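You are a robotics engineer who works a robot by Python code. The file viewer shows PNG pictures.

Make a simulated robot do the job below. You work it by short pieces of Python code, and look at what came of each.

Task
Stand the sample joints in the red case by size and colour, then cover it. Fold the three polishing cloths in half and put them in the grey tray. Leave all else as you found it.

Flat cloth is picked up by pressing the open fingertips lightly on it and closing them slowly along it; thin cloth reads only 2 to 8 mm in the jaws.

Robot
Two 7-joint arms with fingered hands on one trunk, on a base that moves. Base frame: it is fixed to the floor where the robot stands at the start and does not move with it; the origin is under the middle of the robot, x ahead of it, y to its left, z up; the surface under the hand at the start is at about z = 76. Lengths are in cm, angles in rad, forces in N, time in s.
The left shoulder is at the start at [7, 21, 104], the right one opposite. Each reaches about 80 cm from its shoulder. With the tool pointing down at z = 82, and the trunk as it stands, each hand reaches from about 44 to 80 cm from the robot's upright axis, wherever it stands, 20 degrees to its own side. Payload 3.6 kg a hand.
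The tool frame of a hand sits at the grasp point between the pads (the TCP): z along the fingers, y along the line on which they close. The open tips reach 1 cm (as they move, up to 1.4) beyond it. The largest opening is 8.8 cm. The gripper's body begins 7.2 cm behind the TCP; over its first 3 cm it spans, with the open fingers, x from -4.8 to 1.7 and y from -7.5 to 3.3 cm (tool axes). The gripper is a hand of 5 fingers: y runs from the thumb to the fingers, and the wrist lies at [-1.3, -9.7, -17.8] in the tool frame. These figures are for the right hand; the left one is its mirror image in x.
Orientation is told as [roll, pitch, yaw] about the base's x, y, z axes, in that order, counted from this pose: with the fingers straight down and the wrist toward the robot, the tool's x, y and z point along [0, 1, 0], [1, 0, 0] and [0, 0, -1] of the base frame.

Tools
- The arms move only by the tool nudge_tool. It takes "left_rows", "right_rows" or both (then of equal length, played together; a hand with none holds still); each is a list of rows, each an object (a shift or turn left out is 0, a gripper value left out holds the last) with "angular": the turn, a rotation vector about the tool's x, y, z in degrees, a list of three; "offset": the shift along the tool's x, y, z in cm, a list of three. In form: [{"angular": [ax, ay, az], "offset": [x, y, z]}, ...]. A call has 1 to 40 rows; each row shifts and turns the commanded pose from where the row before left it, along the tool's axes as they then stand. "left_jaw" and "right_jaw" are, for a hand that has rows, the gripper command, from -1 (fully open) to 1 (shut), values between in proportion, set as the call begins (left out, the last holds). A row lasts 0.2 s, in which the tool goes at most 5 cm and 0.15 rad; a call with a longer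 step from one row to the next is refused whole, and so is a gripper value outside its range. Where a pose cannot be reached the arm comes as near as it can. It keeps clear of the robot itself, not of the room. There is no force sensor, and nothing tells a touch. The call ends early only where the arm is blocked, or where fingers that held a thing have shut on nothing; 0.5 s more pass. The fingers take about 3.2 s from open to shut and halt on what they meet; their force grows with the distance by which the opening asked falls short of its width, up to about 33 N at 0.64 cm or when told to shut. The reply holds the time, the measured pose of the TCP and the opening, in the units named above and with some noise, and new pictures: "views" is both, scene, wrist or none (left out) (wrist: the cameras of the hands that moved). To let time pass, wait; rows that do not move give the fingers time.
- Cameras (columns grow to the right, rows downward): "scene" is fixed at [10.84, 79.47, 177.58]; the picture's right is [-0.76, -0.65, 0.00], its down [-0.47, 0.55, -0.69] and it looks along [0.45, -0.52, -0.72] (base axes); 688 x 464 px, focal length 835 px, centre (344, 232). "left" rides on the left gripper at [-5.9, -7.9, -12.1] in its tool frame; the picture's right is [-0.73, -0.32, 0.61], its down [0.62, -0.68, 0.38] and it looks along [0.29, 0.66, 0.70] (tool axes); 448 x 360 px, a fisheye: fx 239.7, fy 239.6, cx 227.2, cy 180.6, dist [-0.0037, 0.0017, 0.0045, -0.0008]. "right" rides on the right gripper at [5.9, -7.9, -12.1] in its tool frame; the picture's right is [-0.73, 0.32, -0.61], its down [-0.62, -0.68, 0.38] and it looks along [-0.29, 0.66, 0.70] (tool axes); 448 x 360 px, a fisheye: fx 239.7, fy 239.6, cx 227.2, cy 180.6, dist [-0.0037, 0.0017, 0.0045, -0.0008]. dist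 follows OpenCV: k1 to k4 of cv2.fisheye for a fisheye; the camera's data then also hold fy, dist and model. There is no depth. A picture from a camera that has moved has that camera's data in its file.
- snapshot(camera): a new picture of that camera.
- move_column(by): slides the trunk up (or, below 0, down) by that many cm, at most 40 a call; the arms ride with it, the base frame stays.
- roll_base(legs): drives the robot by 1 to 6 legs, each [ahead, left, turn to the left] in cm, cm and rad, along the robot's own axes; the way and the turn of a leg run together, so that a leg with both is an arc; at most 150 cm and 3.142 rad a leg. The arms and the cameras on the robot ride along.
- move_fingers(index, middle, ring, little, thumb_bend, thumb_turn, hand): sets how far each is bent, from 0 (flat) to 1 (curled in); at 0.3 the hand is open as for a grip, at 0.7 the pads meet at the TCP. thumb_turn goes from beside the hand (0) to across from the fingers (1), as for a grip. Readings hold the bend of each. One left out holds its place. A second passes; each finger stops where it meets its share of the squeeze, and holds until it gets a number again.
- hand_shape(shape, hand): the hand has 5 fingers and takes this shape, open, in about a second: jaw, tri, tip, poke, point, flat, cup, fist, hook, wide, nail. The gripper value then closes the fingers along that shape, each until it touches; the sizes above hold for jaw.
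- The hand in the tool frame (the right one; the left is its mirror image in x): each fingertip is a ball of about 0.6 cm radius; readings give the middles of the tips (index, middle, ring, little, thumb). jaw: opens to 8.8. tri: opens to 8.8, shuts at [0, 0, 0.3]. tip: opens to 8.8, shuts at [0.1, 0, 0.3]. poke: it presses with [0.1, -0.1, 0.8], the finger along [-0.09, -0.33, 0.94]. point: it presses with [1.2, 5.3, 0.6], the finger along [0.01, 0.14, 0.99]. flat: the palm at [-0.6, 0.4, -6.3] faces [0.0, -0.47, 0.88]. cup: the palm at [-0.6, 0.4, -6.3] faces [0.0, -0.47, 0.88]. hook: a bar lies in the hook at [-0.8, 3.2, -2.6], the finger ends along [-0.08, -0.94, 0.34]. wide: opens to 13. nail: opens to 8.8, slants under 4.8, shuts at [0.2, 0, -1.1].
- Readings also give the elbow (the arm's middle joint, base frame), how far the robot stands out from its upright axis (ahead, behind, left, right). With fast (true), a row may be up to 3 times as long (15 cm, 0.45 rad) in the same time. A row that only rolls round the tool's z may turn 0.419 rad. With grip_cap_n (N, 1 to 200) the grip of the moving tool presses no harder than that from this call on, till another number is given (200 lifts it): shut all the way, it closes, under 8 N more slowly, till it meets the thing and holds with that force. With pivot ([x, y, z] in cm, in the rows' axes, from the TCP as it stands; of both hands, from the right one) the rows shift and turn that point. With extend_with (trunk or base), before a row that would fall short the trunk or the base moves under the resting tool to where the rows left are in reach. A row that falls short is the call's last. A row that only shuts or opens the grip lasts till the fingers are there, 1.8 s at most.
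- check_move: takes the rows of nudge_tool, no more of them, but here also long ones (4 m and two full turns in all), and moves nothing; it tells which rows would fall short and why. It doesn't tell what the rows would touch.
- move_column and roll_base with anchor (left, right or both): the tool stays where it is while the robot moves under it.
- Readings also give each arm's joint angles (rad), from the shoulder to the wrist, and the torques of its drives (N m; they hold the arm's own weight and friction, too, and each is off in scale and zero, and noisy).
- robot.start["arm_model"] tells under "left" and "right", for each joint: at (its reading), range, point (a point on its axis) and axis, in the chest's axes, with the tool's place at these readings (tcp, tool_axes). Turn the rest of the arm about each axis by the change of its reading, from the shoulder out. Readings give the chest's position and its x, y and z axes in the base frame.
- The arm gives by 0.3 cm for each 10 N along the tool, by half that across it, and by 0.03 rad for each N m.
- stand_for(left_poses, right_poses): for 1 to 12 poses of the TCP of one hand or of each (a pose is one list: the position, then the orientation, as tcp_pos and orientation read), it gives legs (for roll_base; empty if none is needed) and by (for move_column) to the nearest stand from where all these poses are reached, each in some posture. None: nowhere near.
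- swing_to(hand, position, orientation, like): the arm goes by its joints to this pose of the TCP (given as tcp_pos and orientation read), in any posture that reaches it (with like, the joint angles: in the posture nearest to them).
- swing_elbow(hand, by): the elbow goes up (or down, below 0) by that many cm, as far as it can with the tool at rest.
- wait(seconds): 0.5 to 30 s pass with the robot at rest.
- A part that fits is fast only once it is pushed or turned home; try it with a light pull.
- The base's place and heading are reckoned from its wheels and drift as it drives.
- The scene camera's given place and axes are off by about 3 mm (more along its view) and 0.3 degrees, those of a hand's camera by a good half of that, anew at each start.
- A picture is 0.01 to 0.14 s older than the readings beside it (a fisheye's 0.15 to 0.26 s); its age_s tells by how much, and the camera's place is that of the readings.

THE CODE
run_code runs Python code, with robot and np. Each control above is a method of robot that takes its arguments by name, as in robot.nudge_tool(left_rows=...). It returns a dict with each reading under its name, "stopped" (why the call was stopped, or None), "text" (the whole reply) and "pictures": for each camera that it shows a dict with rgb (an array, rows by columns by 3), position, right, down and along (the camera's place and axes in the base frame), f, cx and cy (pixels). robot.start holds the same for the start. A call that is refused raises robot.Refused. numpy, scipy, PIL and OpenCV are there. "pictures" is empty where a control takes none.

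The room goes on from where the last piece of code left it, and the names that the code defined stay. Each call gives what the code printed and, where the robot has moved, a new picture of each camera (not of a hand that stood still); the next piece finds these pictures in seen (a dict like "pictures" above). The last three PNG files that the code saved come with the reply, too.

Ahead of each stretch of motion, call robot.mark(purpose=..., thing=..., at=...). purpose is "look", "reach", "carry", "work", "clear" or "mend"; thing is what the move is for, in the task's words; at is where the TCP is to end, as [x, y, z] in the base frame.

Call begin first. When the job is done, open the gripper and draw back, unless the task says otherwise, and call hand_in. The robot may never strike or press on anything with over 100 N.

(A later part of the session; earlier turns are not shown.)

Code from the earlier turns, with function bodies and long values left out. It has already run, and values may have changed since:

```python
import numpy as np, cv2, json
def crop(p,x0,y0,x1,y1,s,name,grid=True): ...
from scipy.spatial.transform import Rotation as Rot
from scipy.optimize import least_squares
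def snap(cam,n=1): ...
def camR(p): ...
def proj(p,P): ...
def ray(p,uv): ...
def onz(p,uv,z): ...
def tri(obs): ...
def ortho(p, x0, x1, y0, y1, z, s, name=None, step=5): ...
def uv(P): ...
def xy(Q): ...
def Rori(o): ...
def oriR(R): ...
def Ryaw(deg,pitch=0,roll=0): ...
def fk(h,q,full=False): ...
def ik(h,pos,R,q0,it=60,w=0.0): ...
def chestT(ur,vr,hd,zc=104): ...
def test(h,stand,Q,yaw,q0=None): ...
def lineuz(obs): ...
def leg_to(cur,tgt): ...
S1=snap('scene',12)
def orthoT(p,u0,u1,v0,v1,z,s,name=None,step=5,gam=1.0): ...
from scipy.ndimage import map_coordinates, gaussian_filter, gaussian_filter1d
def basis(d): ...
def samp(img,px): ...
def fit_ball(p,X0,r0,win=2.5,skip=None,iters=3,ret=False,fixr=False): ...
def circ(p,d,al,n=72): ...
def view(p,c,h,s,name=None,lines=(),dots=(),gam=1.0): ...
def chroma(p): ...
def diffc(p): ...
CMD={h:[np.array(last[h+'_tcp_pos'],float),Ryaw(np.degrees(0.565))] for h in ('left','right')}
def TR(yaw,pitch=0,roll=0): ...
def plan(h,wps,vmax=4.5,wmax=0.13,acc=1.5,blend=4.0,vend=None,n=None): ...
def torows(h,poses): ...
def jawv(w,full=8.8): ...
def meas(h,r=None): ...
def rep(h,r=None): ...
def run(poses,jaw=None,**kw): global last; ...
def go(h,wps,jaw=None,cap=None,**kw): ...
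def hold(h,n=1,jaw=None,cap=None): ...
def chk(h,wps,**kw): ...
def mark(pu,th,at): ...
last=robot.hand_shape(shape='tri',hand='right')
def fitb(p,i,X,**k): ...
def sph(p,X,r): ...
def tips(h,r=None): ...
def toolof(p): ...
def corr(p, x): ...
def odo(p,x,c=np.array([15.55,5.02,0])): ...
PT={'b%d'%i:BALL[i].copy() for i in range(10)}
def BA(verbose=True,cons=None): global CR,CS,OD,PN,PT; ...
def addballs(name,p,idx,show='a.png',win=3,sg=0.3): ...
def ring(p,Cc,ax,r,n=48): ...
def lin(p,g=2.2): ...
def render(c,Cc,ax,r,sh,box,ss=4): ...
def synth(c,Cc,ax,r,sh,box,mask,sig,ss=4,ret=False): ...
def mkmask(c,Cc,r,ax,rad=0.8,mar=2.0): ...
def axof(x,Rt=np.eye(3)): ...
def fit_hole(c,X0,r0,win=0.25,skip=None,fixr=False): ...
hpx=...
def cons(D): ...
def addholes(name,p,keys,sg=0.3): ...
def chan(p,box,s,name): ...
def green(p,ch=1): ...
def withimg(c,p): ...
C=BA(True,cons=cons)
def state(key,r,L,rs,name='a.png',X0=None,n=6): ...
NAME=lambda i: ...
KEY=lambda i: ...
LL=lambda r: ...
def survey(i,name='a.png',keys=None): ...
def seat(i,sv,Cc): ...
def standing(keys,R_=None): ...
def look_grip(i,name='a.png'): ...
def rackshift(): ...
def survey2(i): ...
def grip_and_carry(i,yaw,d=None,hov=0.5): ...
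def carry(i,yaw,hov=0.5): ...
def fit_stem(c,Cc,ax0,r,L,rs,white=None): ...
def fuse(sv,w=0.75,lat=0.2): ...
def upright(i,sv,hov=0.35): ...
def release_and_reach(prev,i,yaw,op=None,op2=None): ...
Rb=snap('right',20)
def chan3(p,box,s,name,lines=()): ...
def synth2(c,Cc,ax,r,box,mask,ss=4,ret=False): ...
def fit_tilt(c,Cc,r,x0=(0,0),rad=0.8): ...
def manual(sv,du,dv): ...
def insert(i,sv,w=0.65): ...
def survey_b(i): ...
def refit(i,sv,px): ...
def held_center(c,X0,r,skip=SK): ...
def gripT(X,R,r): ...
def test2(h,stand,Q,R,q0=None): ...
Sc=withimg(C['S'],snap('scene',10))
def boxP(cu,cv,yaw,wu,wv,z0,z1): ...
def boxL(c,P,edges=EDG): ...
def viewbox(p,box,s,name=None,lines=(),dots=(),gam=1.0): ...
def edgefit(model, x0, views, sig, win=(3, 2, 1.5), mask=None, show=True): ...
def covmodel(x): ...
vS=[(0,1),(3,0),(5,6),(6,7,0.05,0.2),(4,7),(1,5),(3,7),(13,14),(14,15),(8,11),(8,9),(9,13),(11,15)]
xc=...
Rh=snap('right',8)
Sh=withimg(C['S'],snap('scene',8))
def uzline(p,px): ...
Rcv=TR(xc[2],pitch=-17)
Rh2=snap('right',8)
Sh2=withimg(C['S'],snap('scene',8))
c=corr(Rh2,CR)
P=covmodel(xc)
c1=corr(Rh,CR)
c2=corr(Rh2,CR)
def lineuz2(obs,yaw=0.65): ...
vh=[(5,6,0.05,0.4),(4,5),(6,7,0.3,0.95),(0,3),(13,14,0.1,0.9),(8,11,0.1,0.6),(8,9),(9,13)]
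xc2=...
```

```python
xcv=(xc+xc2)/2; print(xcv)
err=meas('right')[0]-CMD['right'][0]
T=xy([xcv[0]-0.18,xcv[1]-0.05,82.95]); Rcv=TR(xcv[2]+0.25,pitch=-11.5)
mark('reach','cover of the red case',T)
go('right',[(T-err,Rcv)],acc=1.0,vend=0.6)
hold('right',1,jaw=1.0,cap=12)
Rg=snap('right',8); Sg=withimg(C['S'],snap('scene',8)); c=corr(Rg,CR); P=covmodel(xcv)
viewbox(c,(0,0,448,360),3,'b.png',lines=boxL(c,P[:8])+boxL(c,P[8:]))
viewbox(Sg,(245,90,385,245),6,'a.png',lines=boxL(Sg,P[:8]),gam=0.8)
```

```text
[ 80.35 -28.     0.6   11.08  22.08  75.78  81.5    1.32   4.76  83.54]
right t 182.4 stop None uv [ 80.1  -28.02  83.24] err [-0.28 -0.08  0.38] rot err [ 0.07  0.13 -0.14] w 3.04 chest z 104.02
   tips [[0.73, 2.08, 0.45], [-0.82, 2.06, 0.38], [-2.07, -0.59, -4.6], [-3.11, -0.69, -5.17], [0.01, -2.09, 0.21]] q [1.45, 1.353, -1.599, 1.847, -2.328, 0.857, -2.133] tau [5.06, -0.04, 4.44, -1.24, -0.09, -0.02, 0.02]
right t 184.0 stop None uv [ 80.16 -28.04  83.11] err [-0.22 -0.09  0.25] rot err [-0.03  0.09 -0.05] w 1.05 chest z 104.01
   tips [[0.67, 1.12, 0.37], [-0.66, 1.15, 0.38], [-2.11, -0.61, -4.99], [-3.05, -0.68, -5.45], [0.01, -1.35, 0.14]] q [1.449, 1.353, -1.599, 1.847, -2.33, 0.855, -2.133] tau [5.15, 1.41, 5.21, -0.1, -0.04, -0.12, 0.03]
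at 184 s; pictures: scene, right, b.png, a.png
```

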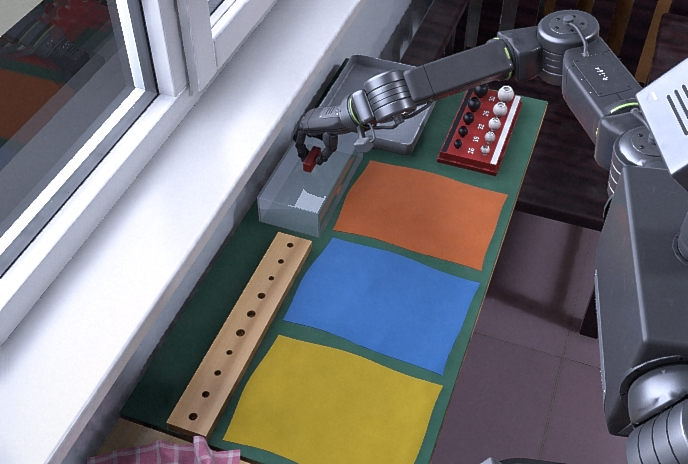

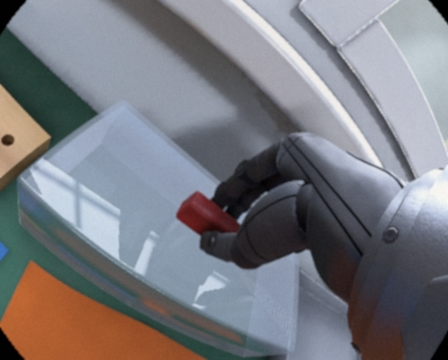

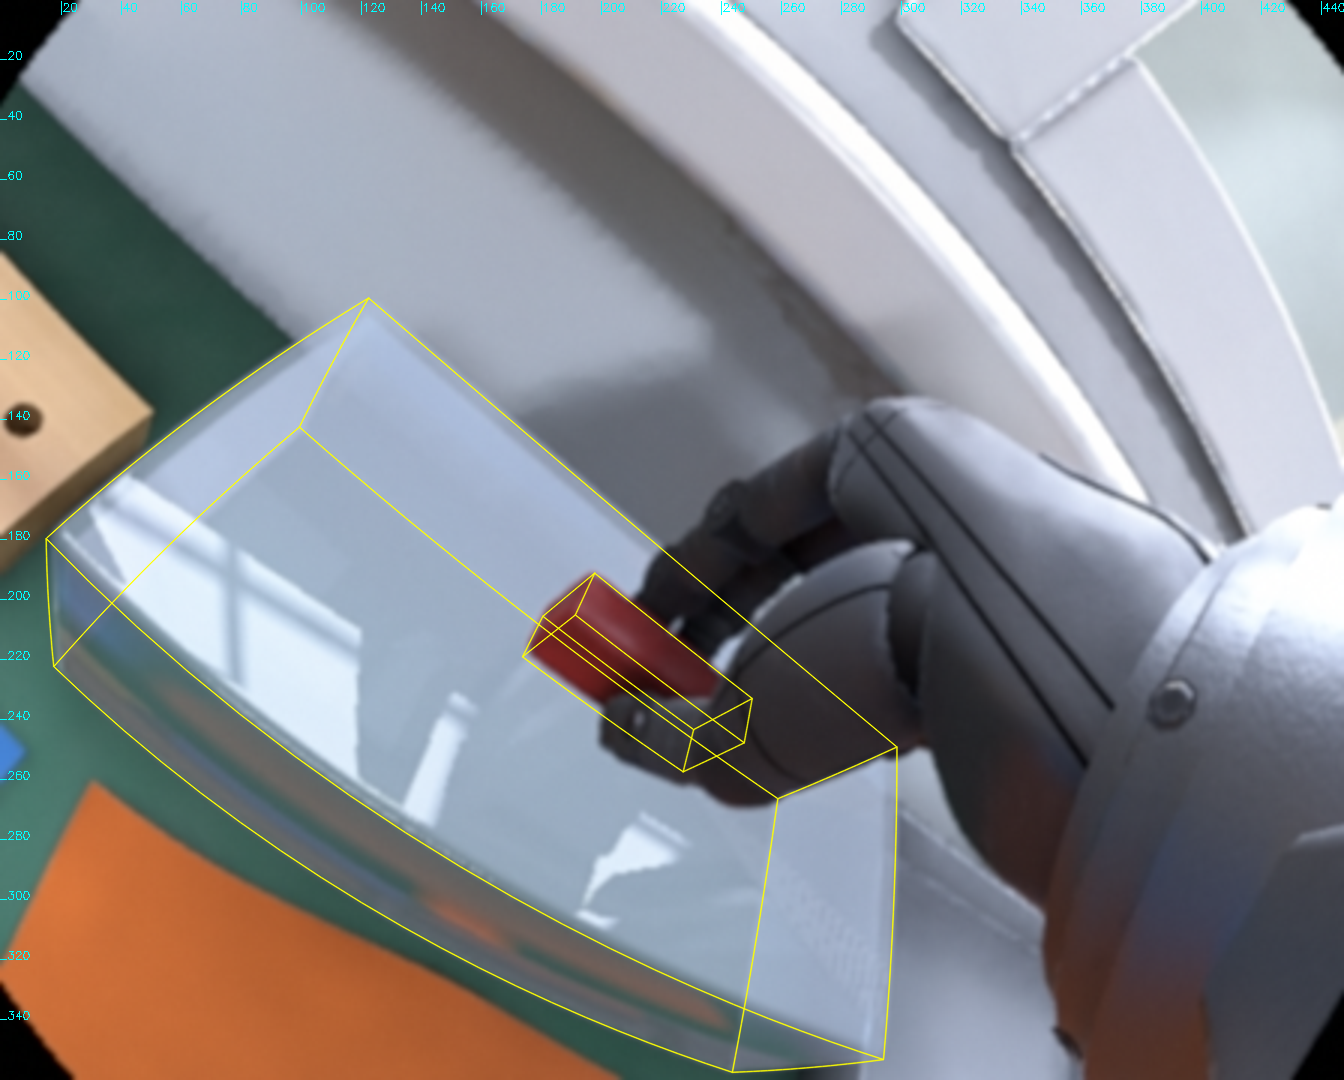

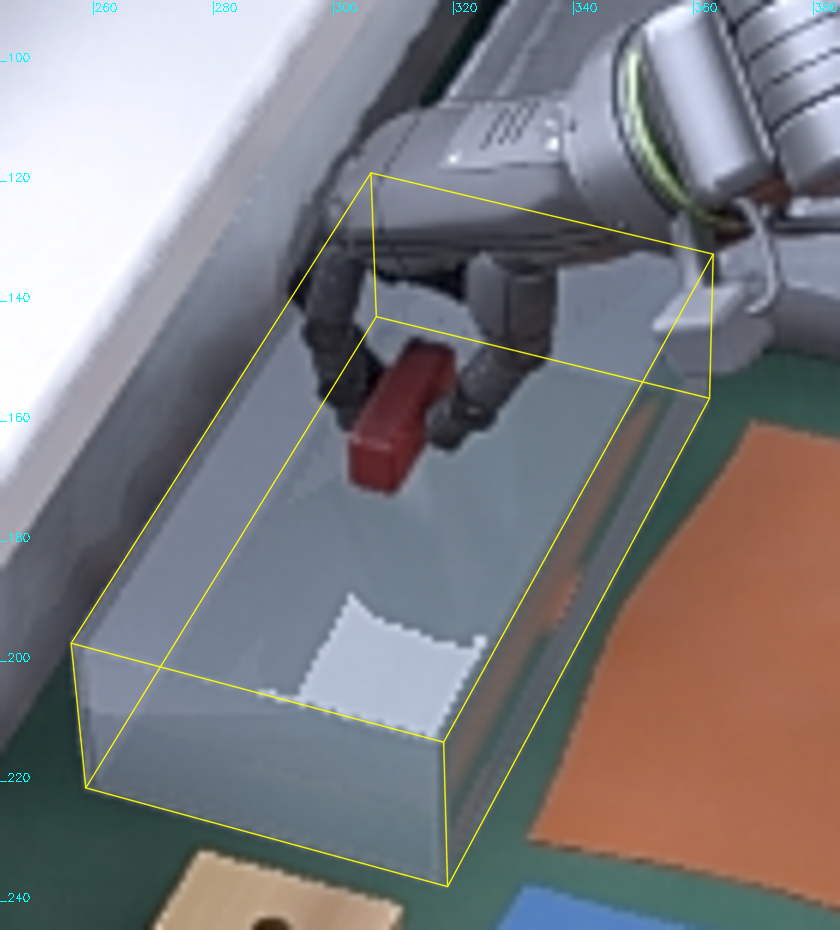

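```python
GC=dict(tool=toolof(Rg),img=Rg)
p0=CMD['right'][0].copy()
wps=[(p0+xy([-0.3,0,1.8]),Rcv,1.0),(xy([73,-25.5,88.5]),TR(5,pitch=-11.5),4),(xy([65.4,-21.3,90.0]),TR(12.8,pitch=-11.5))]
chk('right',wps)
mark('carry','cover of the red case',xy([56.2,-53.5,84]))
go('right',wps,acc=0.8,vmax=3.5,wmax=0.1)
Rk=snap('right',6); c=corr(Rk,CR); pt,Rt=toolof(Rk)
PcT=(covmodel(xcv)-GC['tool'][0])@GC['tool'][1]
P=pt+PcT@Rt.T
viewbox(c,(0,0,448,360),3,'b.png',lines=boxL(c,P[:8])+boxL(c,P[8:]))
Sk=withimg(C['S'],snap('scene',6)); cc=proj(Sk,P[:8].mean(0)).astype(int)
viewbox(Sk,(cc[0]-70,cc[1]-85,cc[0]+70,cc[1]+75),6,'a.png',lines=boxL(Sk,P[:8]),gam=0.8)
```

```text
every row is in reach
right fingertips at the last pose, as now bent (base frame): [[69.2, 3.4, 90.0], [69.9, 2.2, 90.1], [68.4, -0.4, 95.0], [68.7, -1.3, 95.4], [67.5, 1.5, 89.7]]
right t 186.5 stop None uv [ 65.23 -21.36  90.14] err [-0.17 -0.06  0.14] rot err [-0.02 -0.17 -0.11] w 1.01 chest z 104.01
   tips [[0.66, 1.07, 0.42], [-0.66, 1.15, 0.38], [-2.04, -0.48, -5.33], [-3.1, -0.45, -5.86], [0.01, -1.35, 0.14]] q [1.529, 1.62, -1.459, 2.461, -2.201, 1.077, -2.142] tau [3.17, -0.14, 6.02, -0.78, -0.55, -0.67, 0.01]
at 186 s; pictures: scene, right, b.png, a.png
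```

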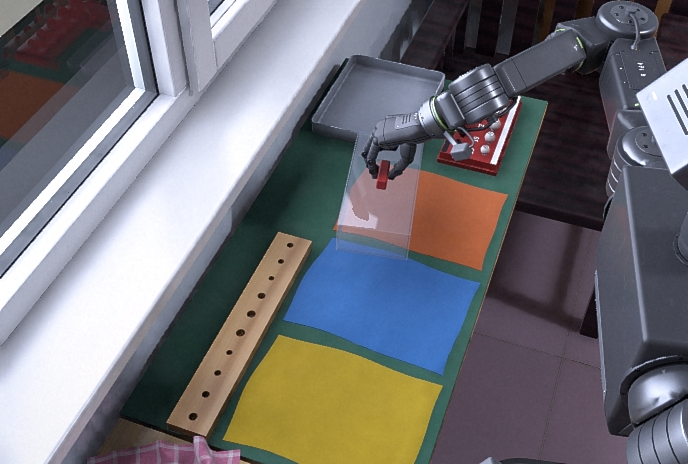

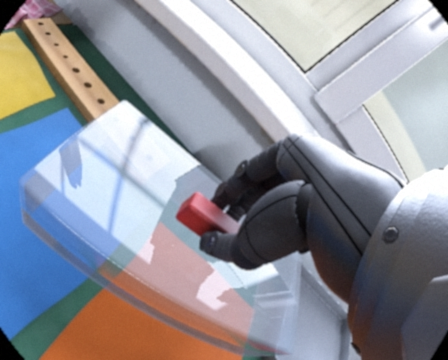

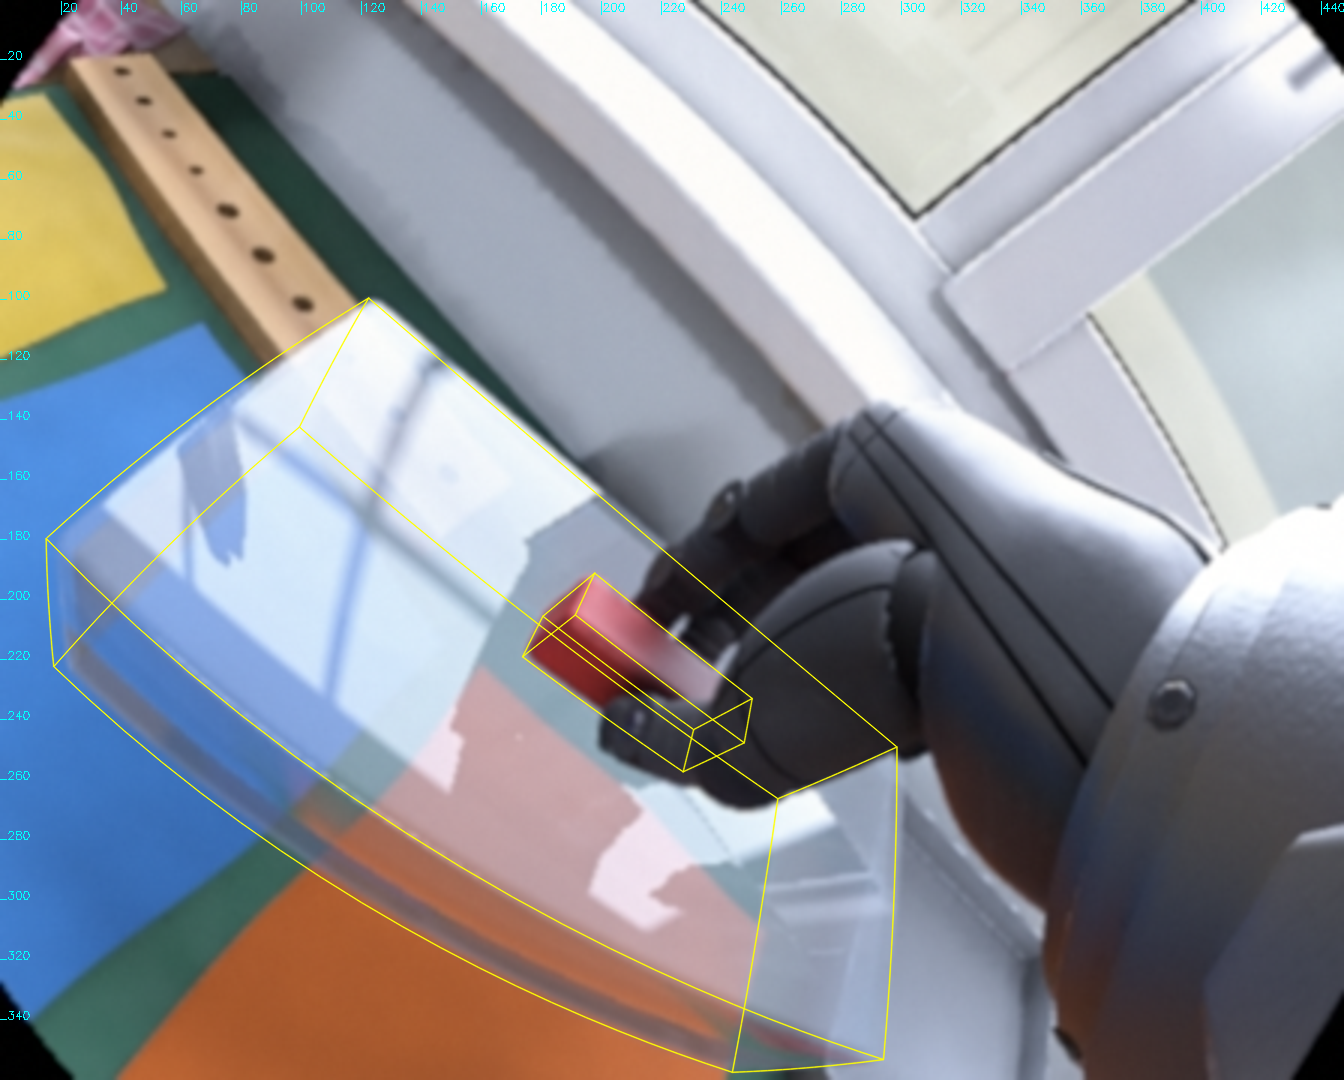

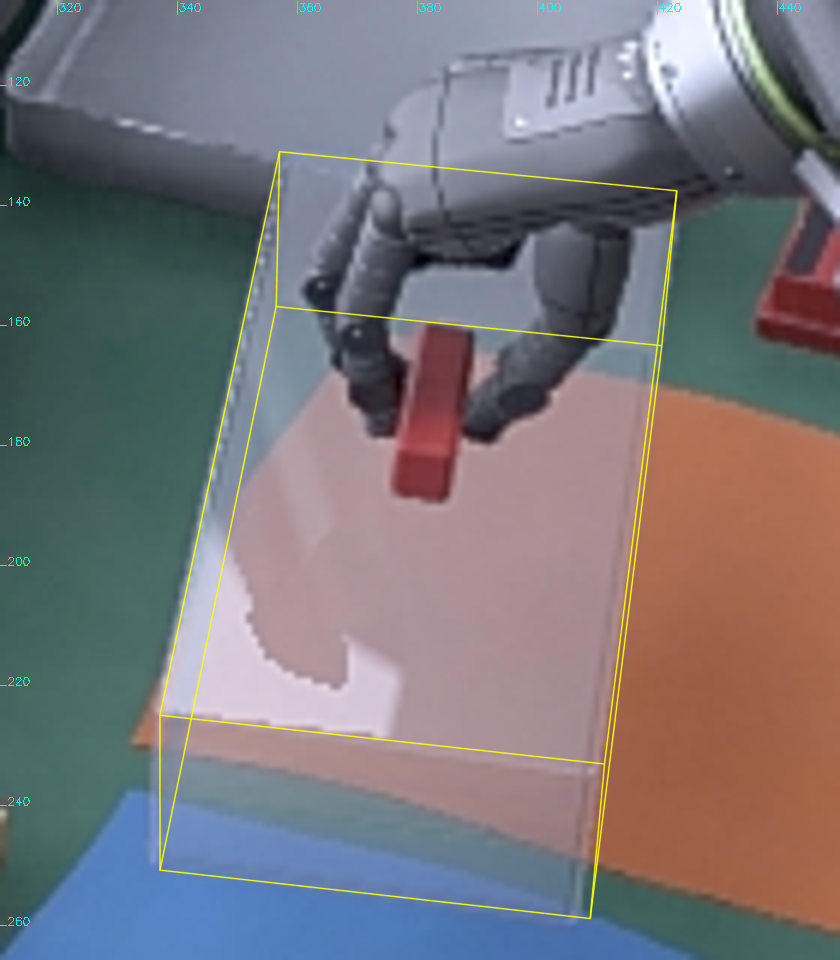

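```python
def drive(u,v,hd):
    global last
    old=last; tg=xy([u,v,0]); leg=leg_to(old['robot x, y, heading'],(tg[0],tg[1],np.radians(hd))); print('leg',np.round(leg,2))
    last=robot.roll_base(legs=[leg]); a=old['robot x, y, heading']; b=last['robot x, y, heading']
    Q=Rot.from_euler('z',b[2]-a[2]).as_matrix()
    for h in CMD:
        CMD[h]=[Q@(CMD[h][0]-[a[0],a[1],0])+[b[0],b[1],0],Q@CMD[h][1]]; rep(h)
    print('stand',uv([b[0],b[1],0]),np.degrees(b[2]),last['stopped'])
drive(12,-23,20)
Rm=snap('right',8); c=corr(Rm,CR); pt,Rt=toolof(Rm); P=pt+PcT@Rt.T
viewbox(c,(0,0,448,360),3,'b.png')
Sm=withimg(C['S'],snap('scene',8)); viewbox(Sm,(420,40,560,190),7,'a.png',gam=0.8)
```

```text
leg [ -6.73 -21.84  -0.22]
left t 188.6 stop None uv [48.29 11.37 94.94] err [-0.4  -0.13  0.11] rot err [-0.04  0.11  0.23] w 8.79 chest z 104.01
   tips [[-0.5, 4.9, 0.21], [0.96, 4.99, 0.39], [2.31, 5.0, 0.03], [3.61, 4.87, -1.58], [-0.03, -4.94, 0.14]] q [-1.089, 1.368, 1.52, 2.454, 1.428, -1.412, 0.691] tau [2.95, 4.22, 4.19, -1.53, -0.34, 0.44, 0.05]
right t 188.6 stop None uv [ 55.33 -53.68  90.1 ] err [-0.21  0.03  0.1 ] rot err [ 0.01 -0.02  0.2 ] w 1.01 chest z 104.01
   tips [[0.66, 1.07, 0.42], [-0.66, 1.15, 0.38], [-2.04, -0.48, -5.33], [-3.1, -0.45, -5.86], [0.01, -1.35, 0.14]] q [1.527, 1.62, -1.459, 2.461, -2.199, 1.075, -2.142] tau [3.51, -0.3, 6.44, -1.25, -0.64, -0.67, 0.03]
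stand [ 12.16 -22.81   0.  ] 19.7670439320134 None
at 189 s; pictures: scene, right, left, b.png, a.png
```

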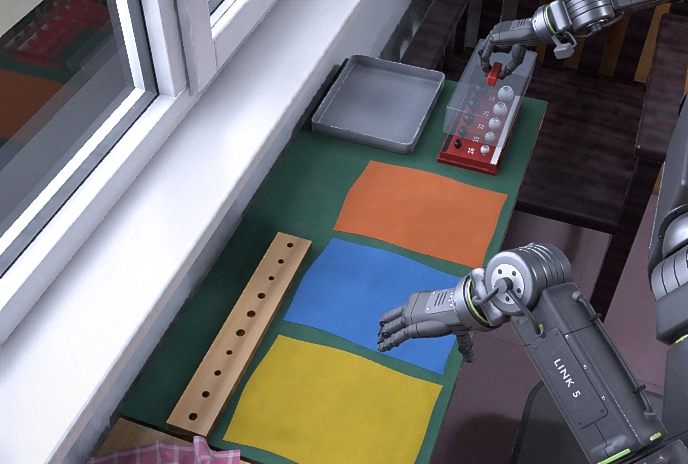

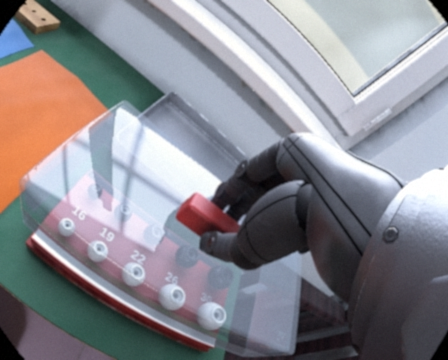

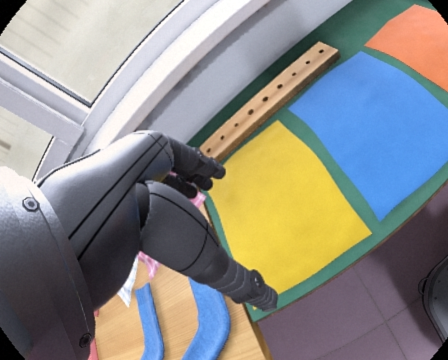

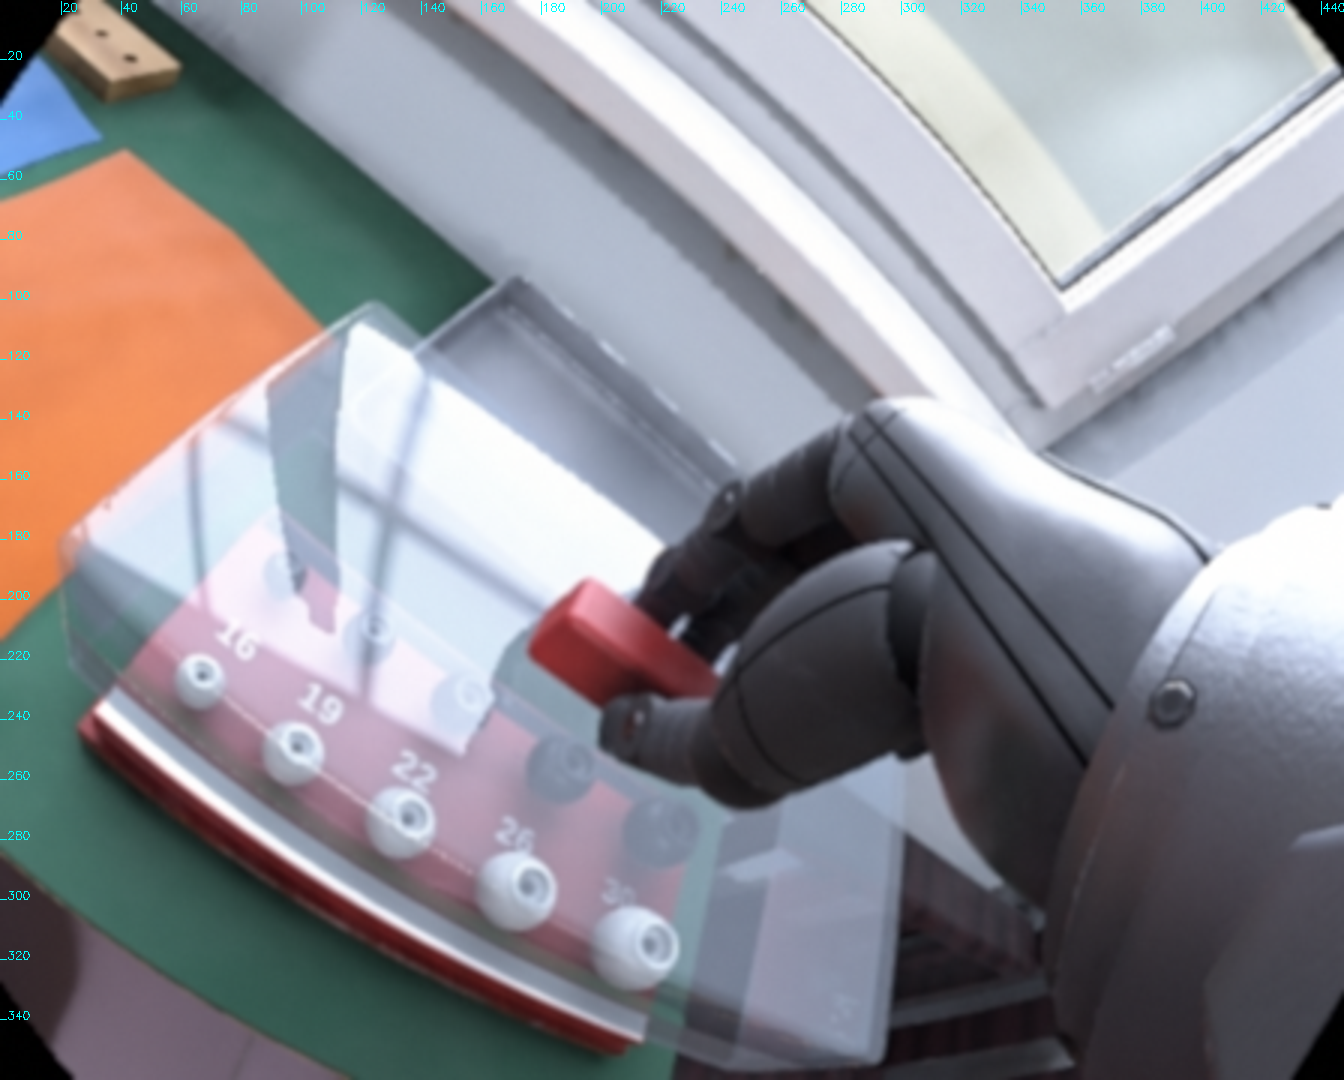

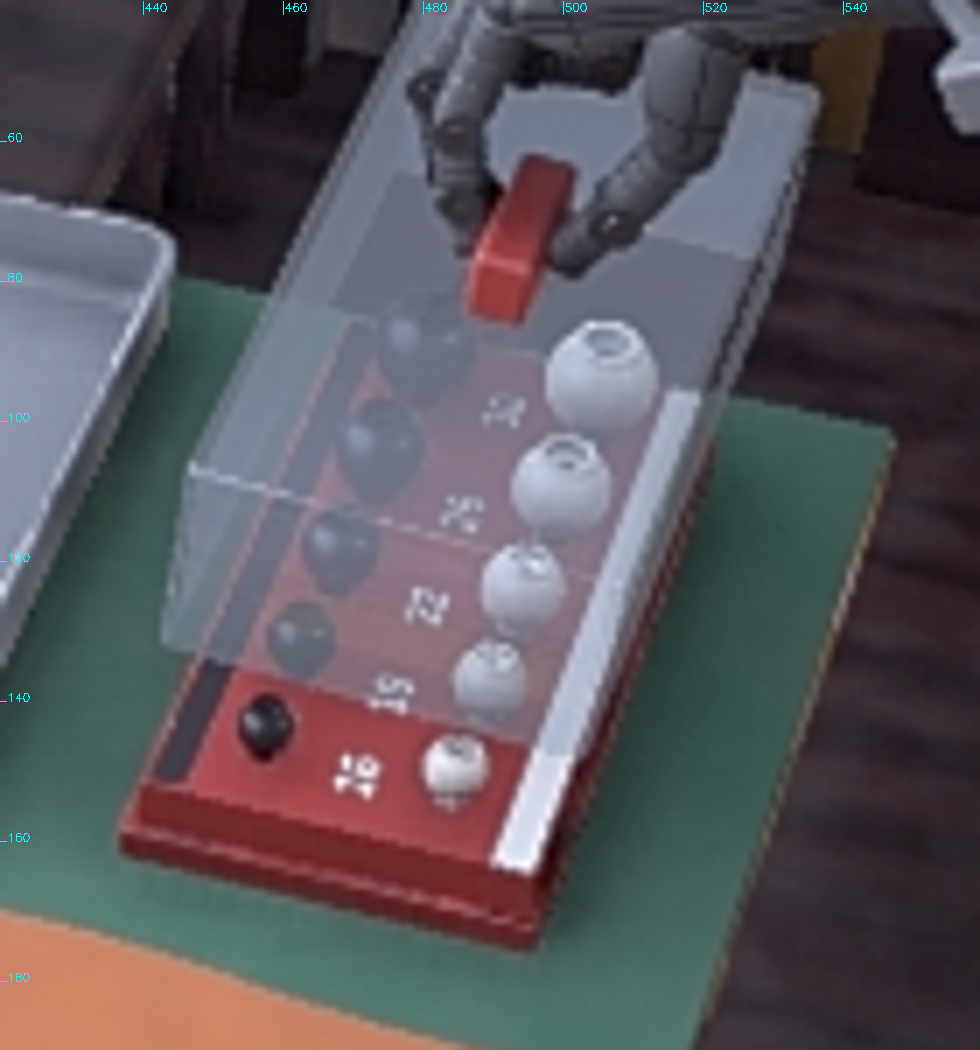

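```python
def casemodel(x): return np.vstack([boxP(x[0],x[1],x[2],x[3],x[4],x[5],x[6]),boxP(x[0],x[1],x[2],x[7],x[8],x[6],x[9])])
hc=uv(np.mean([PT['W16'],PT['B16'],PT['W30'],PT['B30']],0)); print(hc)
x0=[56.34,-53.5,0.55,11.05,22.05,75.78,76.6,10.3,21.3,77.98]
Sref=withimg(C['S'],S1)
P=casemodel(x0)
vcS=[(3,0),(12,15),(15,14),(12,13),(3,2)]
xk,E=edgefit(casemodel,x0,[(Sref,vcS+[(13,14)]),(C['R5'],[(0,1),(12,13),(15,12),(13,14,0.05,0.25),(14,15,0.75,0.95)]),(C['R6'],[(13,14,0.03,0.6),(15,12,0.3,0.9),(12,13,0.3,0.9)]),(corr(Rb,CR),[(13,14,0.3,0.85)])],[.3,.3,.5,.3,.3,.1,.3,.3,.3,.03],win=(2,1.5,1.2))
print(xk); P=casemodel(xk)
a=viewbox(Sref,(425,75,535,185),7,'a.png',lines=boxL(Sref,P[:8],[(0,1),(3,0),(2,3),(4,5),(7,4),(6,7)])+boxL(Sref,P[8:],[(4,5),(5,6),(6,7),(7,4)]),dots=E[0])
c=C['R5']; viewbox(c,(125,165,315,305),6,'b.png',lines=boxL(c,P[:8],[(0,1),(3,0),(4,5),(7,4)])+boxL(c,P[8:],[(4,5),(5,6),(6,7),(7,4)]),dots=E[1])
```

```text
[ 56.34 -53.5   77.98]
   [((3, 0), 21, 0.01), ((12, 15), 20, 0.0), ((15, 14), 14, -0.1), ((12, 13), 16, -0.02), ((3, 2), 10, 0.09), ((13, 14), 0, None)]
   [((0, 1), 30, -0.01), ((12, 13), 31, 0.19), ((15, 12), 44, 0.31), ((13, 14), 9, 0.49), ((14, 15), 4, -0.31)]
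   [((13, 14), 42, -0.01), ((15, 12), 53, -0.12), ((12, 13), 29, -0.08)]
   [((13, 14), 47, -0.13)]
[ 56.43 -53.86   0.67  11.09  22.23  75.21  76.6   10.44  21.67  77.96]
at 189 s; pictures: a.png, b.png
```

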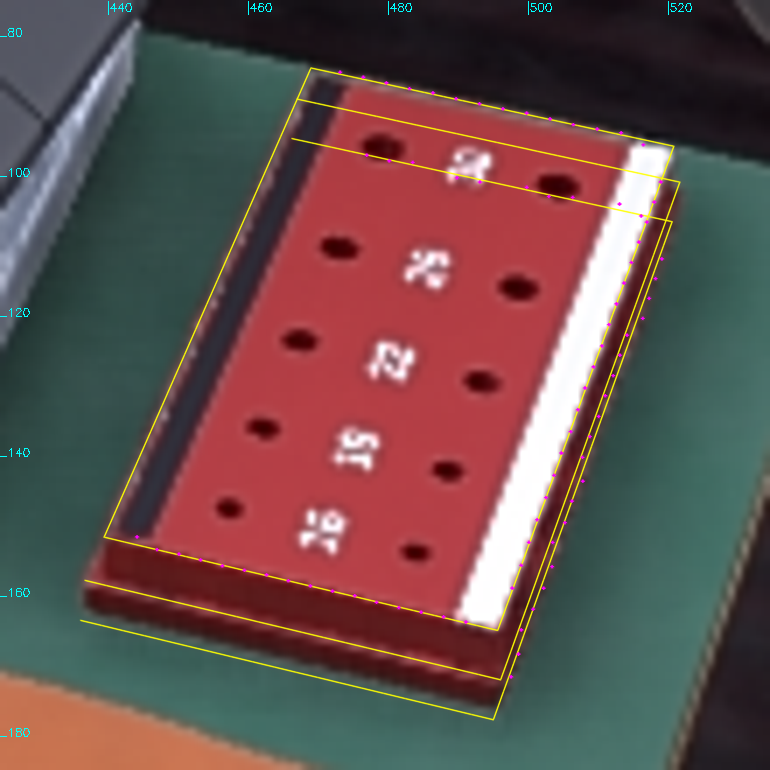

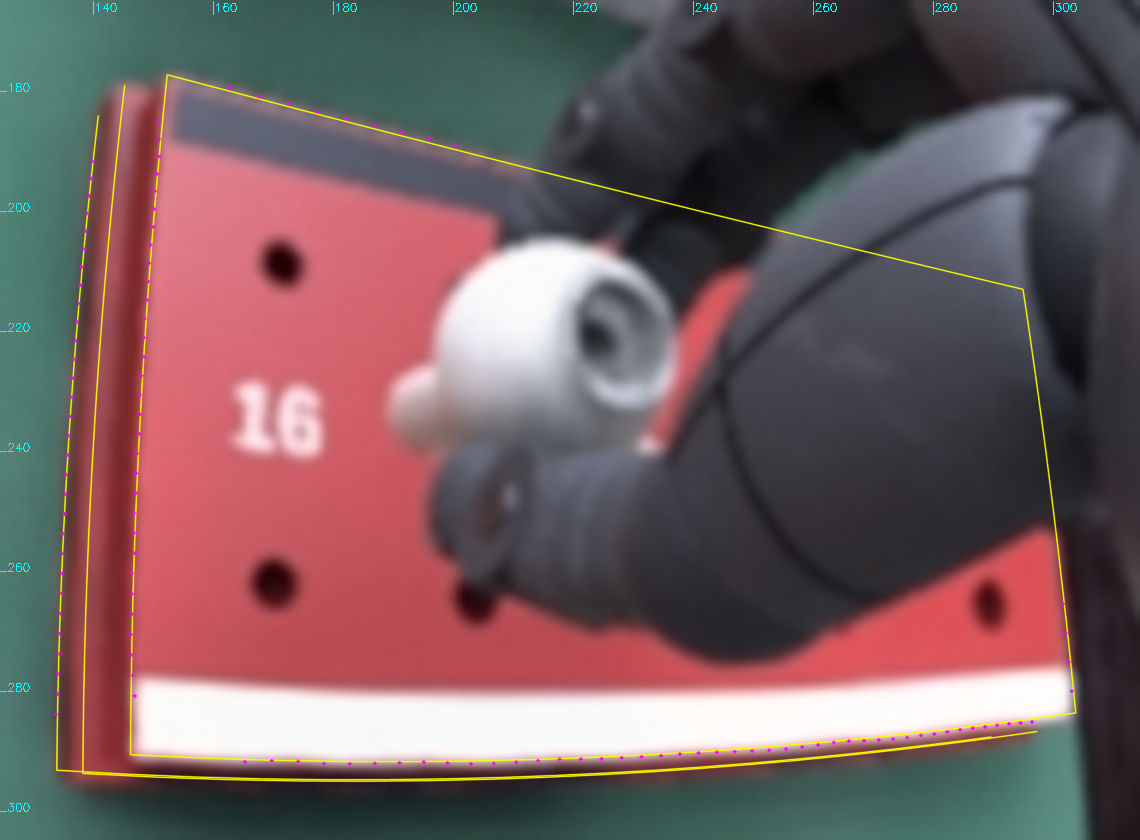

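```python
CASE=np.array([56.37,-53.86,0.58])
WB={k:PT[k]+[0,0,1.62+0.95*(int(k[1:])/20-1.3)] for k in hpx if k[0]=='W'}
CEN=xy([56,-53,0])
def odo2(p,x): return odo(p,x,CEN)
def fit_odo(R_,init=None):
    c=corr(R_,CR); ob={}
    for k,X in WB.items():
        r=int(k[1:])/20; X0=X if init is None else onz(c,init[k],X[2])
        f=fit_ball(lin(green(c)),X0,r*0.99,win=3,skip=[(70,110)],fixr=True); ob[k]=f['c']; print(k,f['n'],uv(onz(c,f['c'],X[2])-X),end='; ')
    s=least_squares(lambda x:np.concatenate([proj(odo2(c,x),WB[k])-ob[k] for k in ob]),[0,0,0],loss='soft_l1',f_scale=0.4); print(); print('odo',uv([s.x[0],s.x[1],0]),s.x[2],s.fun)
    return s.x
OD2=fit_odo(Rm,{'W16':(65.7,226.3),'W19':(97,250.7),'W22':(133,274),'W26':(171.7,296.3),'W30':(211.3,315.7)})
def cov6(x):
    # centre of the top face (u,v,z), turns about u,v,z (deg), width, length, height, handle
    B=np.array([[a*x[6]/2,b*x[7]/2,z] for z in (-x[8],0) for a,b in ((-1,1),(1,1),(1,-1),(-1,-1))]+[[a*x[9]/2,b*x[10]/2,z] for z in (0,x[11]) for a,b in ((-1,1),(1,1),(1,-1),(-1,-1))])
    return xy(B@Rot.from_rotvec(x[3:6],degrees=True).as_matrix().T+x[:3])
cw=odo2(corr(Rm,CR),OD2); pt,Rt=toolof(odo2(Rm,OD2)); P=pt+PcT@Rt.T
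top=uv(P[4:8].mean(0)); y0=np.r_[top,0,0,0.6,11.08,22.1,5.72,1.32,4.76,2.04]
eS=[(4,5),(5,6),(0,1),(1,5),(6,7,0.5,0.95),(2,3,0.05,0.5),(6,2),(13,14),(8,9),(11,15),(14,15),(9,13),(8,11,0.1,0.5)]
eW=[(4,5,0.05,0.95),(5,6,0.02,0.12),(6,7,0.35,0.95),(0,4),(3,0,0.02,0.12),(3,0,0.9,0.98),(3,7),(12,13),(8,12),(8,11,0.05,0.35),(13,14,0.05,0.25)]
y,E=edgefit(cov6,y0,[(Sm,eS),(cw,eW)],[.5,.5,.5,2,2,2,.15,.2,.15,.1,.15,.1],win=(4,3,2,1.5))
print(y0); print(y); P=cov6(y); K=casemodel(np.r_[CASE,11.1,22.5,75.78,76.6,10.35,21.6,77.98])
viewbox(cw,(0,80,320,360),4,'b.png',lines=boxL(cw,P[:8])+boxL(cw,P[8:])+[(L,(0,255,0)) for L in boxL(cw,K[8:],[(4,5),(5,6),(6,7),(7,4)])+boxL(cw,K[:8],[(3,0)])],dots=E[1])
viewbox(Sm,(420,30,560,190),7,'a.png',lines=boxL(Sm,P[:8])+boxL(Sm,P[8:])+[(L,(0,255,0)) for L in boxL(Sm,K[8:],[(4,5),(5,6),(6,7),(7,4)])+boxL(Sm,K[:8],[(0,1)])],dots=E[0],gam=0.8)
```

```text
W16 52 [-0.01  0.07  0.  ]; W19 61 [-0.07 -0.01  0.  ]; W22 59 [-0.02  0.    0.  ]; W26 57 [-0.06 -0.03  0.  ]; W30 55 [ 0.   -0.05  0.  ]; 
odo [ 0.04 -0.    0.  ] -0.07532613391001076 [ 0.33  0.8   0.07 -0.26 -0.05  0.22 -0.16 -0.43 -0.39  0.06]
   [((4, 5), 14, 1.18), ((5, 6), 21, -0.03), ((0, 1), 17, -0.09), ((1, 5), 7, -0.09), ((6, 7), 7, 0.79), ((2, 3), 7, -0.46), ((6, 2), 6, 0.34), ((13, 14), 4, 0.58), ((8, 9), 4, 0.01), ((11, 15), 4, -0.41), ((14, 15), 4, -0.39), ((9, 13), 4, 1.08), ((8, 11), 3, -0.29)]
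   [((4, 5), 40, 0.11), ((5, 6), 7, 0.0), ((6, 7), 21, 0.04), ((0, 4), 8, -0.12), ((3, 0), 8, 0.2), ((3, 0), 2, -0.73), ((3, 7), 4, -0.41), ((12, 13), 4, -0.38), ((8, 12), 4, 0.27), ((8, 11), 6, 0.27), ((13, 14), 4, 0.04)]
[ 55.55 -53.65  88.5    0.     0.     0.6   11.08  22.1    5.72   1.32   4.76   2.04]
[ 55.5  -53.5   88.67  -1.79  -2.44  -0.71  11.08  21.61   5.97   1.31   4.64   1.9 ]
at 189 s; pictures: b.png, a.png
```

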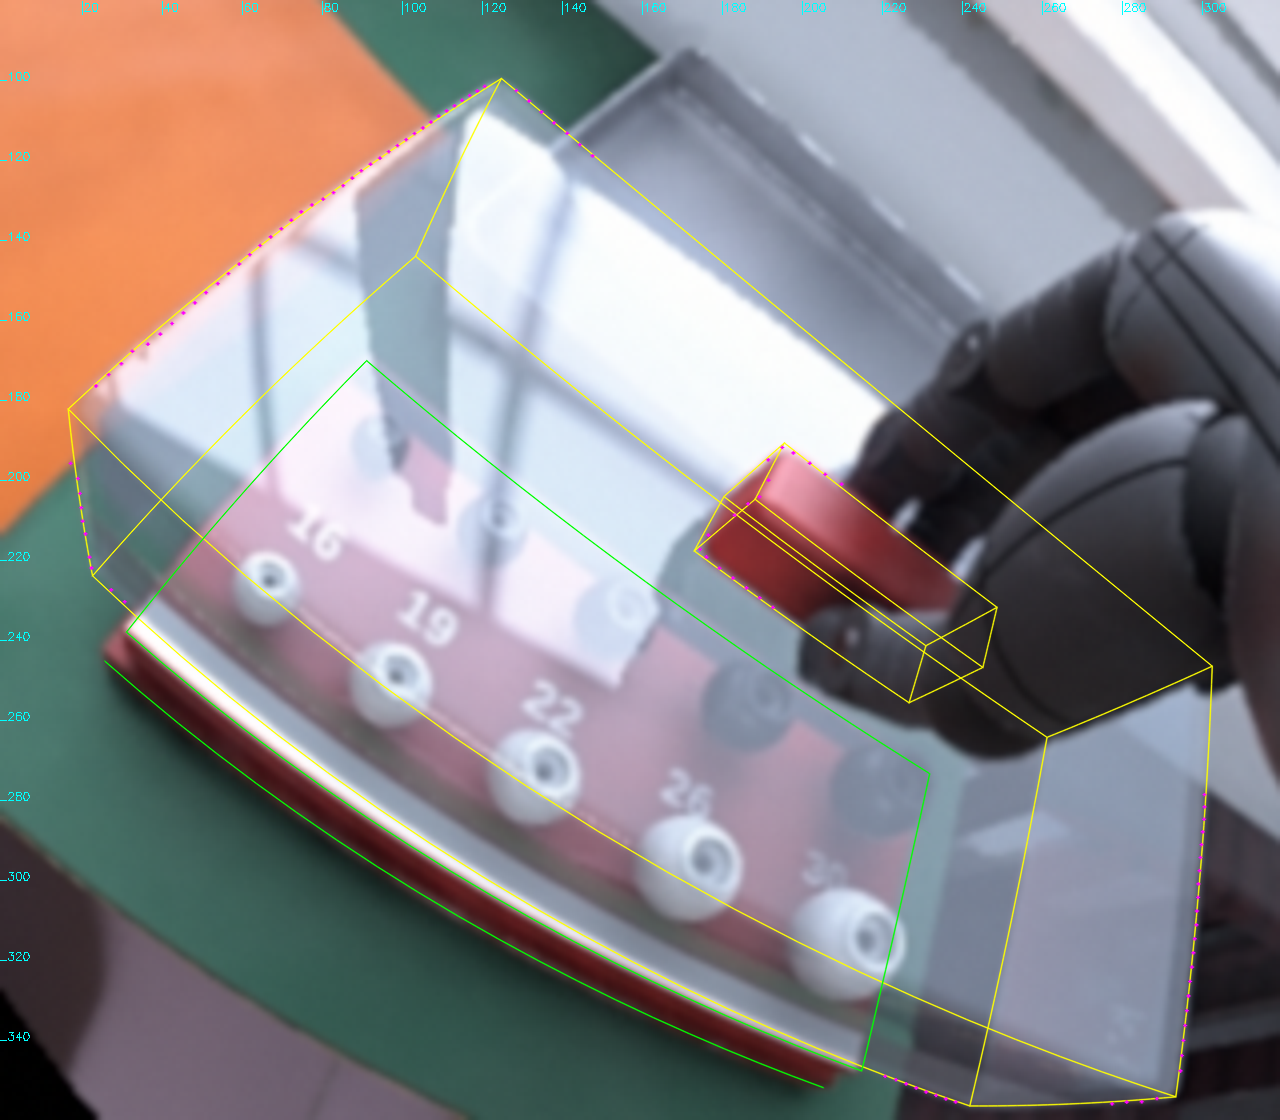

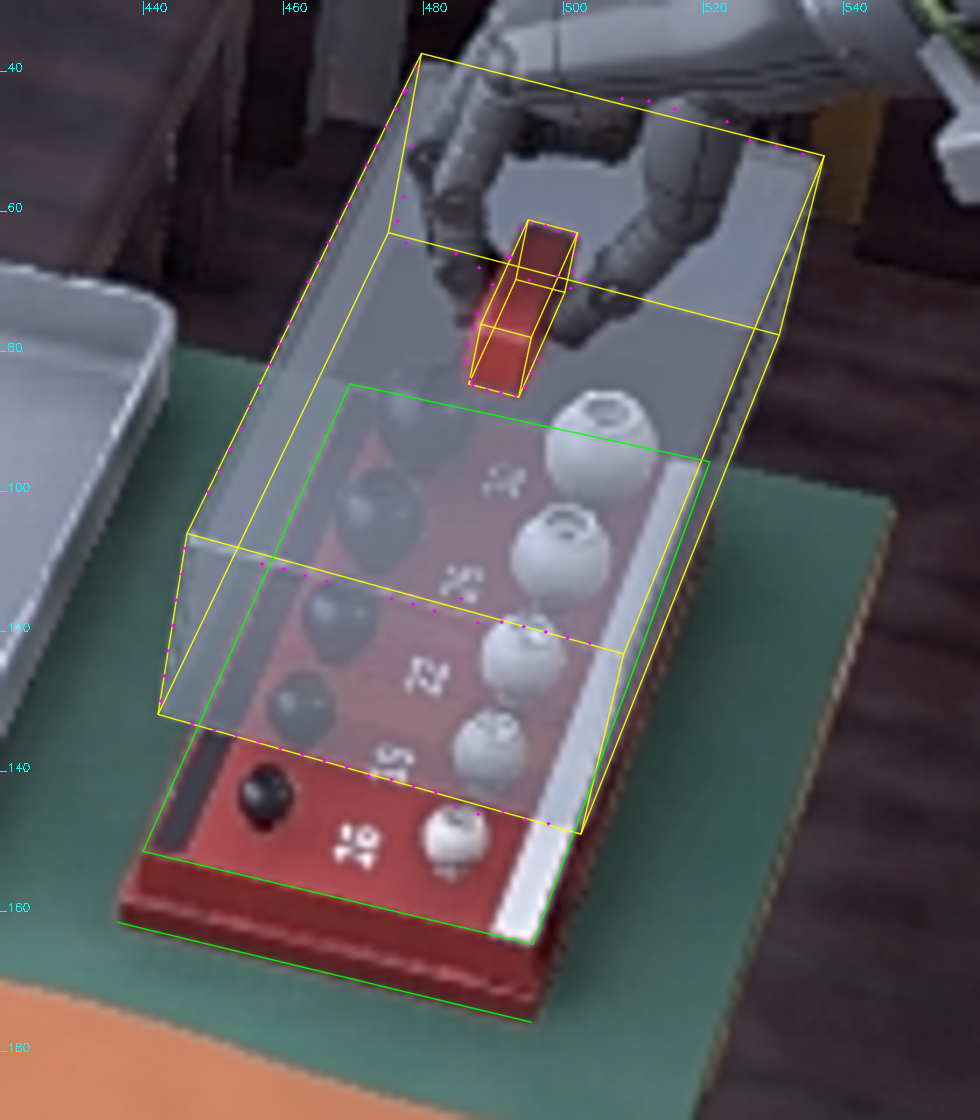

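```python
def covP(pose,dm):
    wu,wv,h,rho=dm[:4]
    S=((-1,1),(1,1),(1,-1),(-1,-1))
    inner=[[a*(wu/2-rho),b*(wv/2-rho),z] for z in (-h,-rho) for a,b in S]
    outer=[[a*wu/2,b*wv/2,z] for z in (-h,0) for a,b in S]
    return xy(np.array(inner+outer)@Rot.from_rotvec(pose[3:6],degrees=True).as_matrix().T+pose[:3])
def covfit(poses,dm,views,psig,dsig,win=(3,2,1.5),show=True):
    # views: (pose index, camera, edges); edges 0-7 are rounded silhouettes, 8-11 sharp bottom corners
    n=len(poses); x0=np.r_[np.concatenate(poses),dm]; sig=np.r_[np.concatenate(psig),dsig]; x=x0.copy()
    def pts(x,k,c,a,b,tt):
        P=covP(x[6*k:6*k+6],x[6*n:]); Q=P[a]+tt[:,None]*(P[b]-P[a]); px=proj(c,Q)
        dd=proj(c,Q+0.01*(P[b]-P[a]))-px; dd/=np.linalg.norm(dd,axis=1,keepdims=True); nn=np.stack([-dd[:,1],dd[:,0]],-1)
        cen=P[:8].mean(0); w=Q-c['position']; m=np.cross(w,P[b]-P[a]); m/=np.linalg.norm(m,axis=1,keepdims=True); m*=np.sign(((Q-cen)*m).sum(1))[:,None]
        if a<8: px=proj(c,Q+m*x[6*n+3])
        return px,dd,nn
    for w_ in win:
        ob=[]
        for k,c,eds in views:
            img=255*(c['rgb']/255.)**1.5; H_,W_=img.shape[:2]
            for e in eds:
                a,b=e[:2]; t0,t1=e[2:4] if len(e)>2 else (0.08,0.92); P=covP(x[6*k:6*k+6],x[6*n:])
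                n_=max(4,int(np.linalg.norm(proj(c,P[a])-proj(c,P[b]))*(t1-t0)/3)); tt=np.linspace(t0,t1,n_); px,dd,nn=pts(x,k,c,a,b,tt)
                t=np.arange(-w_-1,w_+1.01,0.1); v=sum(samp(img,px[:,None,:]+j*dd[:,None,:]+nn[:,None,:]*t[None,:,None]) for j in (-1,0,1))/3
                g=np.linalg.norm(gaussian_filter1d(v,5,axis=1,order=1,mode='nearest'),axis=-1)[:,10:-10]; j=g.argmax(1)
                ok=(j>0)&(j<g.shape[1]-1)&(px[:,0]>4)&(px[:,0]<W_-5)&(px[:,1]>4)&(px[:,1]<H_-4)&(g.max(1)>0.15)
                if ok.sum(): ob.append((k,c,a,b,tt[ok],(px+nn*t[j+10][:,None])[ok],nn[ok],min(1,np.sqrt(10/ok.sum()))))
        def res(x,parts=False):
            r=[((pts(x,k,c,a,b,tt)[0]-E)*nn).sum(1)*(1 if parts else w) for k,c,a,b,tt,E,nn,w in ob]
            return r if parts else np.r_[np.concatenate(r),(x-x0)/sig*0.5]
        s=least_squares(res,x,loss='soft_l1',f_scale=0.4); x=s.x
    if show: print([(o[0],'S' if o[1]['f']>500 else 'W',o[2],o[3],len(q),round(float(np.median(q)),1)) for o,q in zip(ob,res(x,True))])
    return x[:6*n].reshape(n,6),x[6*n:],ob
cg=corr(Rg,CR); ck=corr(Rk,CR)
wE=[(4,5),(5,6,0.02,0.3),(6,7,0.35,0.95),(0,4),(11,8)]
views=[(0,Sc,[(8,9),(11,8),(5,6),(1,5),(3,7)]),(0,C['R5'],[(8,11,0.2,0.95),(3,7),(6,7)]),(0,C['R1'],[(8,9,0.05,0.7),(8,11,0.05,0.6)]),(0,c1,wE[:3]+[(11,8)]),(0,c2,wE),(0,cg,wE),
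       (1,cw,[(4,5),(5,6,0.02,0.12),(6,7,0.35,0.95),(0,4),(11,8,0.02,0.12),(11,8,0.9,0.98),(3,7)]),(1,Sm,[(5,6),(8,9),(1,5),(6,7,0.8,0.95),(3,7),(11,8,0.05,0.4)])]
ps,DM,ob=covfit([np.array([80.35,-28,81.5,0,0,0.6]),y[:6]],[11.1,22.3,5.75,0.3],views,[[.5,.5,.5,.05,.05,1],[.5,.5,.5,3,3,3]],[.3,.5,.3,.3])
print(ps,DM,'bottom z',ps[0][2]-DM[2])
P=covP(ps[1],DM)[8:]
viewbox(cw,(0,80,320,360),4,'b.png',lines=boxL(cw,P),dots=np.vstack([o[5] for o in ob if o[1] is cw]))
viewbox(Sm,(420,30,560,190),7,'a.png',lines=boxL(Sm,P),dots=np.vstack([o[5] for o in ob if o[1] is Sm]),gam=0.8)
viewbox(cg,(0,80,320,360),4,'c.png',lines=boxL(cg,covP(ps[0],DM)[8:]),dots=np.vstack([o[5] for o in ob if o[1] is cg]))
```

```text
[(0, 'S', 8, 9, 17, -0.1), (0, 'S', 11, 8, 25, 0.1), (0, 'S', 5, 6, 25, -0.1), (0, 'S', 1, 5, 6, 0.4), (0, 'S', 3, 7, 6, -0.1), (0, 'W', 8, 11, 35, -0.1), (0, 'W', 3, 7, 8, -0.3), (0, 'W', 6, 7, 10, -0.1), (0, 'W', 8, 9, 10, -0.0), (0, 'W', 8, 11, 7, 0.2), (0, 'W', 4, 5, 31, -0.0), (0, 'W', 5, 6, 19, -0.3), (0, 'W', 6, 7, 17, -0.1), (0, 'W', 11, 8, 61, 0.3), (0, 'W', 4, 5, 31, 0.1), (0, 'W', 5, 6, 19, 0.4), (0, 'W', 6, 7, 18, -0.0), (0, 'W', 0, 4, 10, -0.1), (0, 'W', 11, 8, 67, -0.4), (0, 'W', 4, 5, 35, 0.1), (0, 'W', 5, 6, 21, -0.1), (0, 'W', 6, 7, 19, -0.2), (0, 'W', 0, 4, 11, 0.3), (0, 'W', 11, 8, 74, -0.1), (1, 'W', 4, 5, 35, 0.3), (1, 'W', 5, 6, 7, 0.1), (1, 'W', 6, 7, 20, 0.1), (1, 'W', 0, 4, 9, -0.6), (1, 'W', 11, 8, 8, 0.0), (1, 'W', 11, 8, 6, -0.1), (1, 'W', 3, 7, 8, -0.1), (1, 'S', 5, 6, 20, 0.1), (1, 'S', 8, 9, 17, 0.2), (1, 'S', 1, 5, 6, -0.3), (1, 'S', 6, 7, 4, -0.4), (1, 'S', 3, 7, 5, -0.1), (1, 'S', 11, 8, 9, 0.3)]
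[[ 80.36 -27.99  81.73   0.1   -0.03   0.61]
 [ 55.53 -53.7   88.66  -1.09  -2.68  -0.79]] [11.15 22.15  5.92  0.39] bottom z 75.80809611146842
at 189 s; pictures: b.png, a.png, c.png
```

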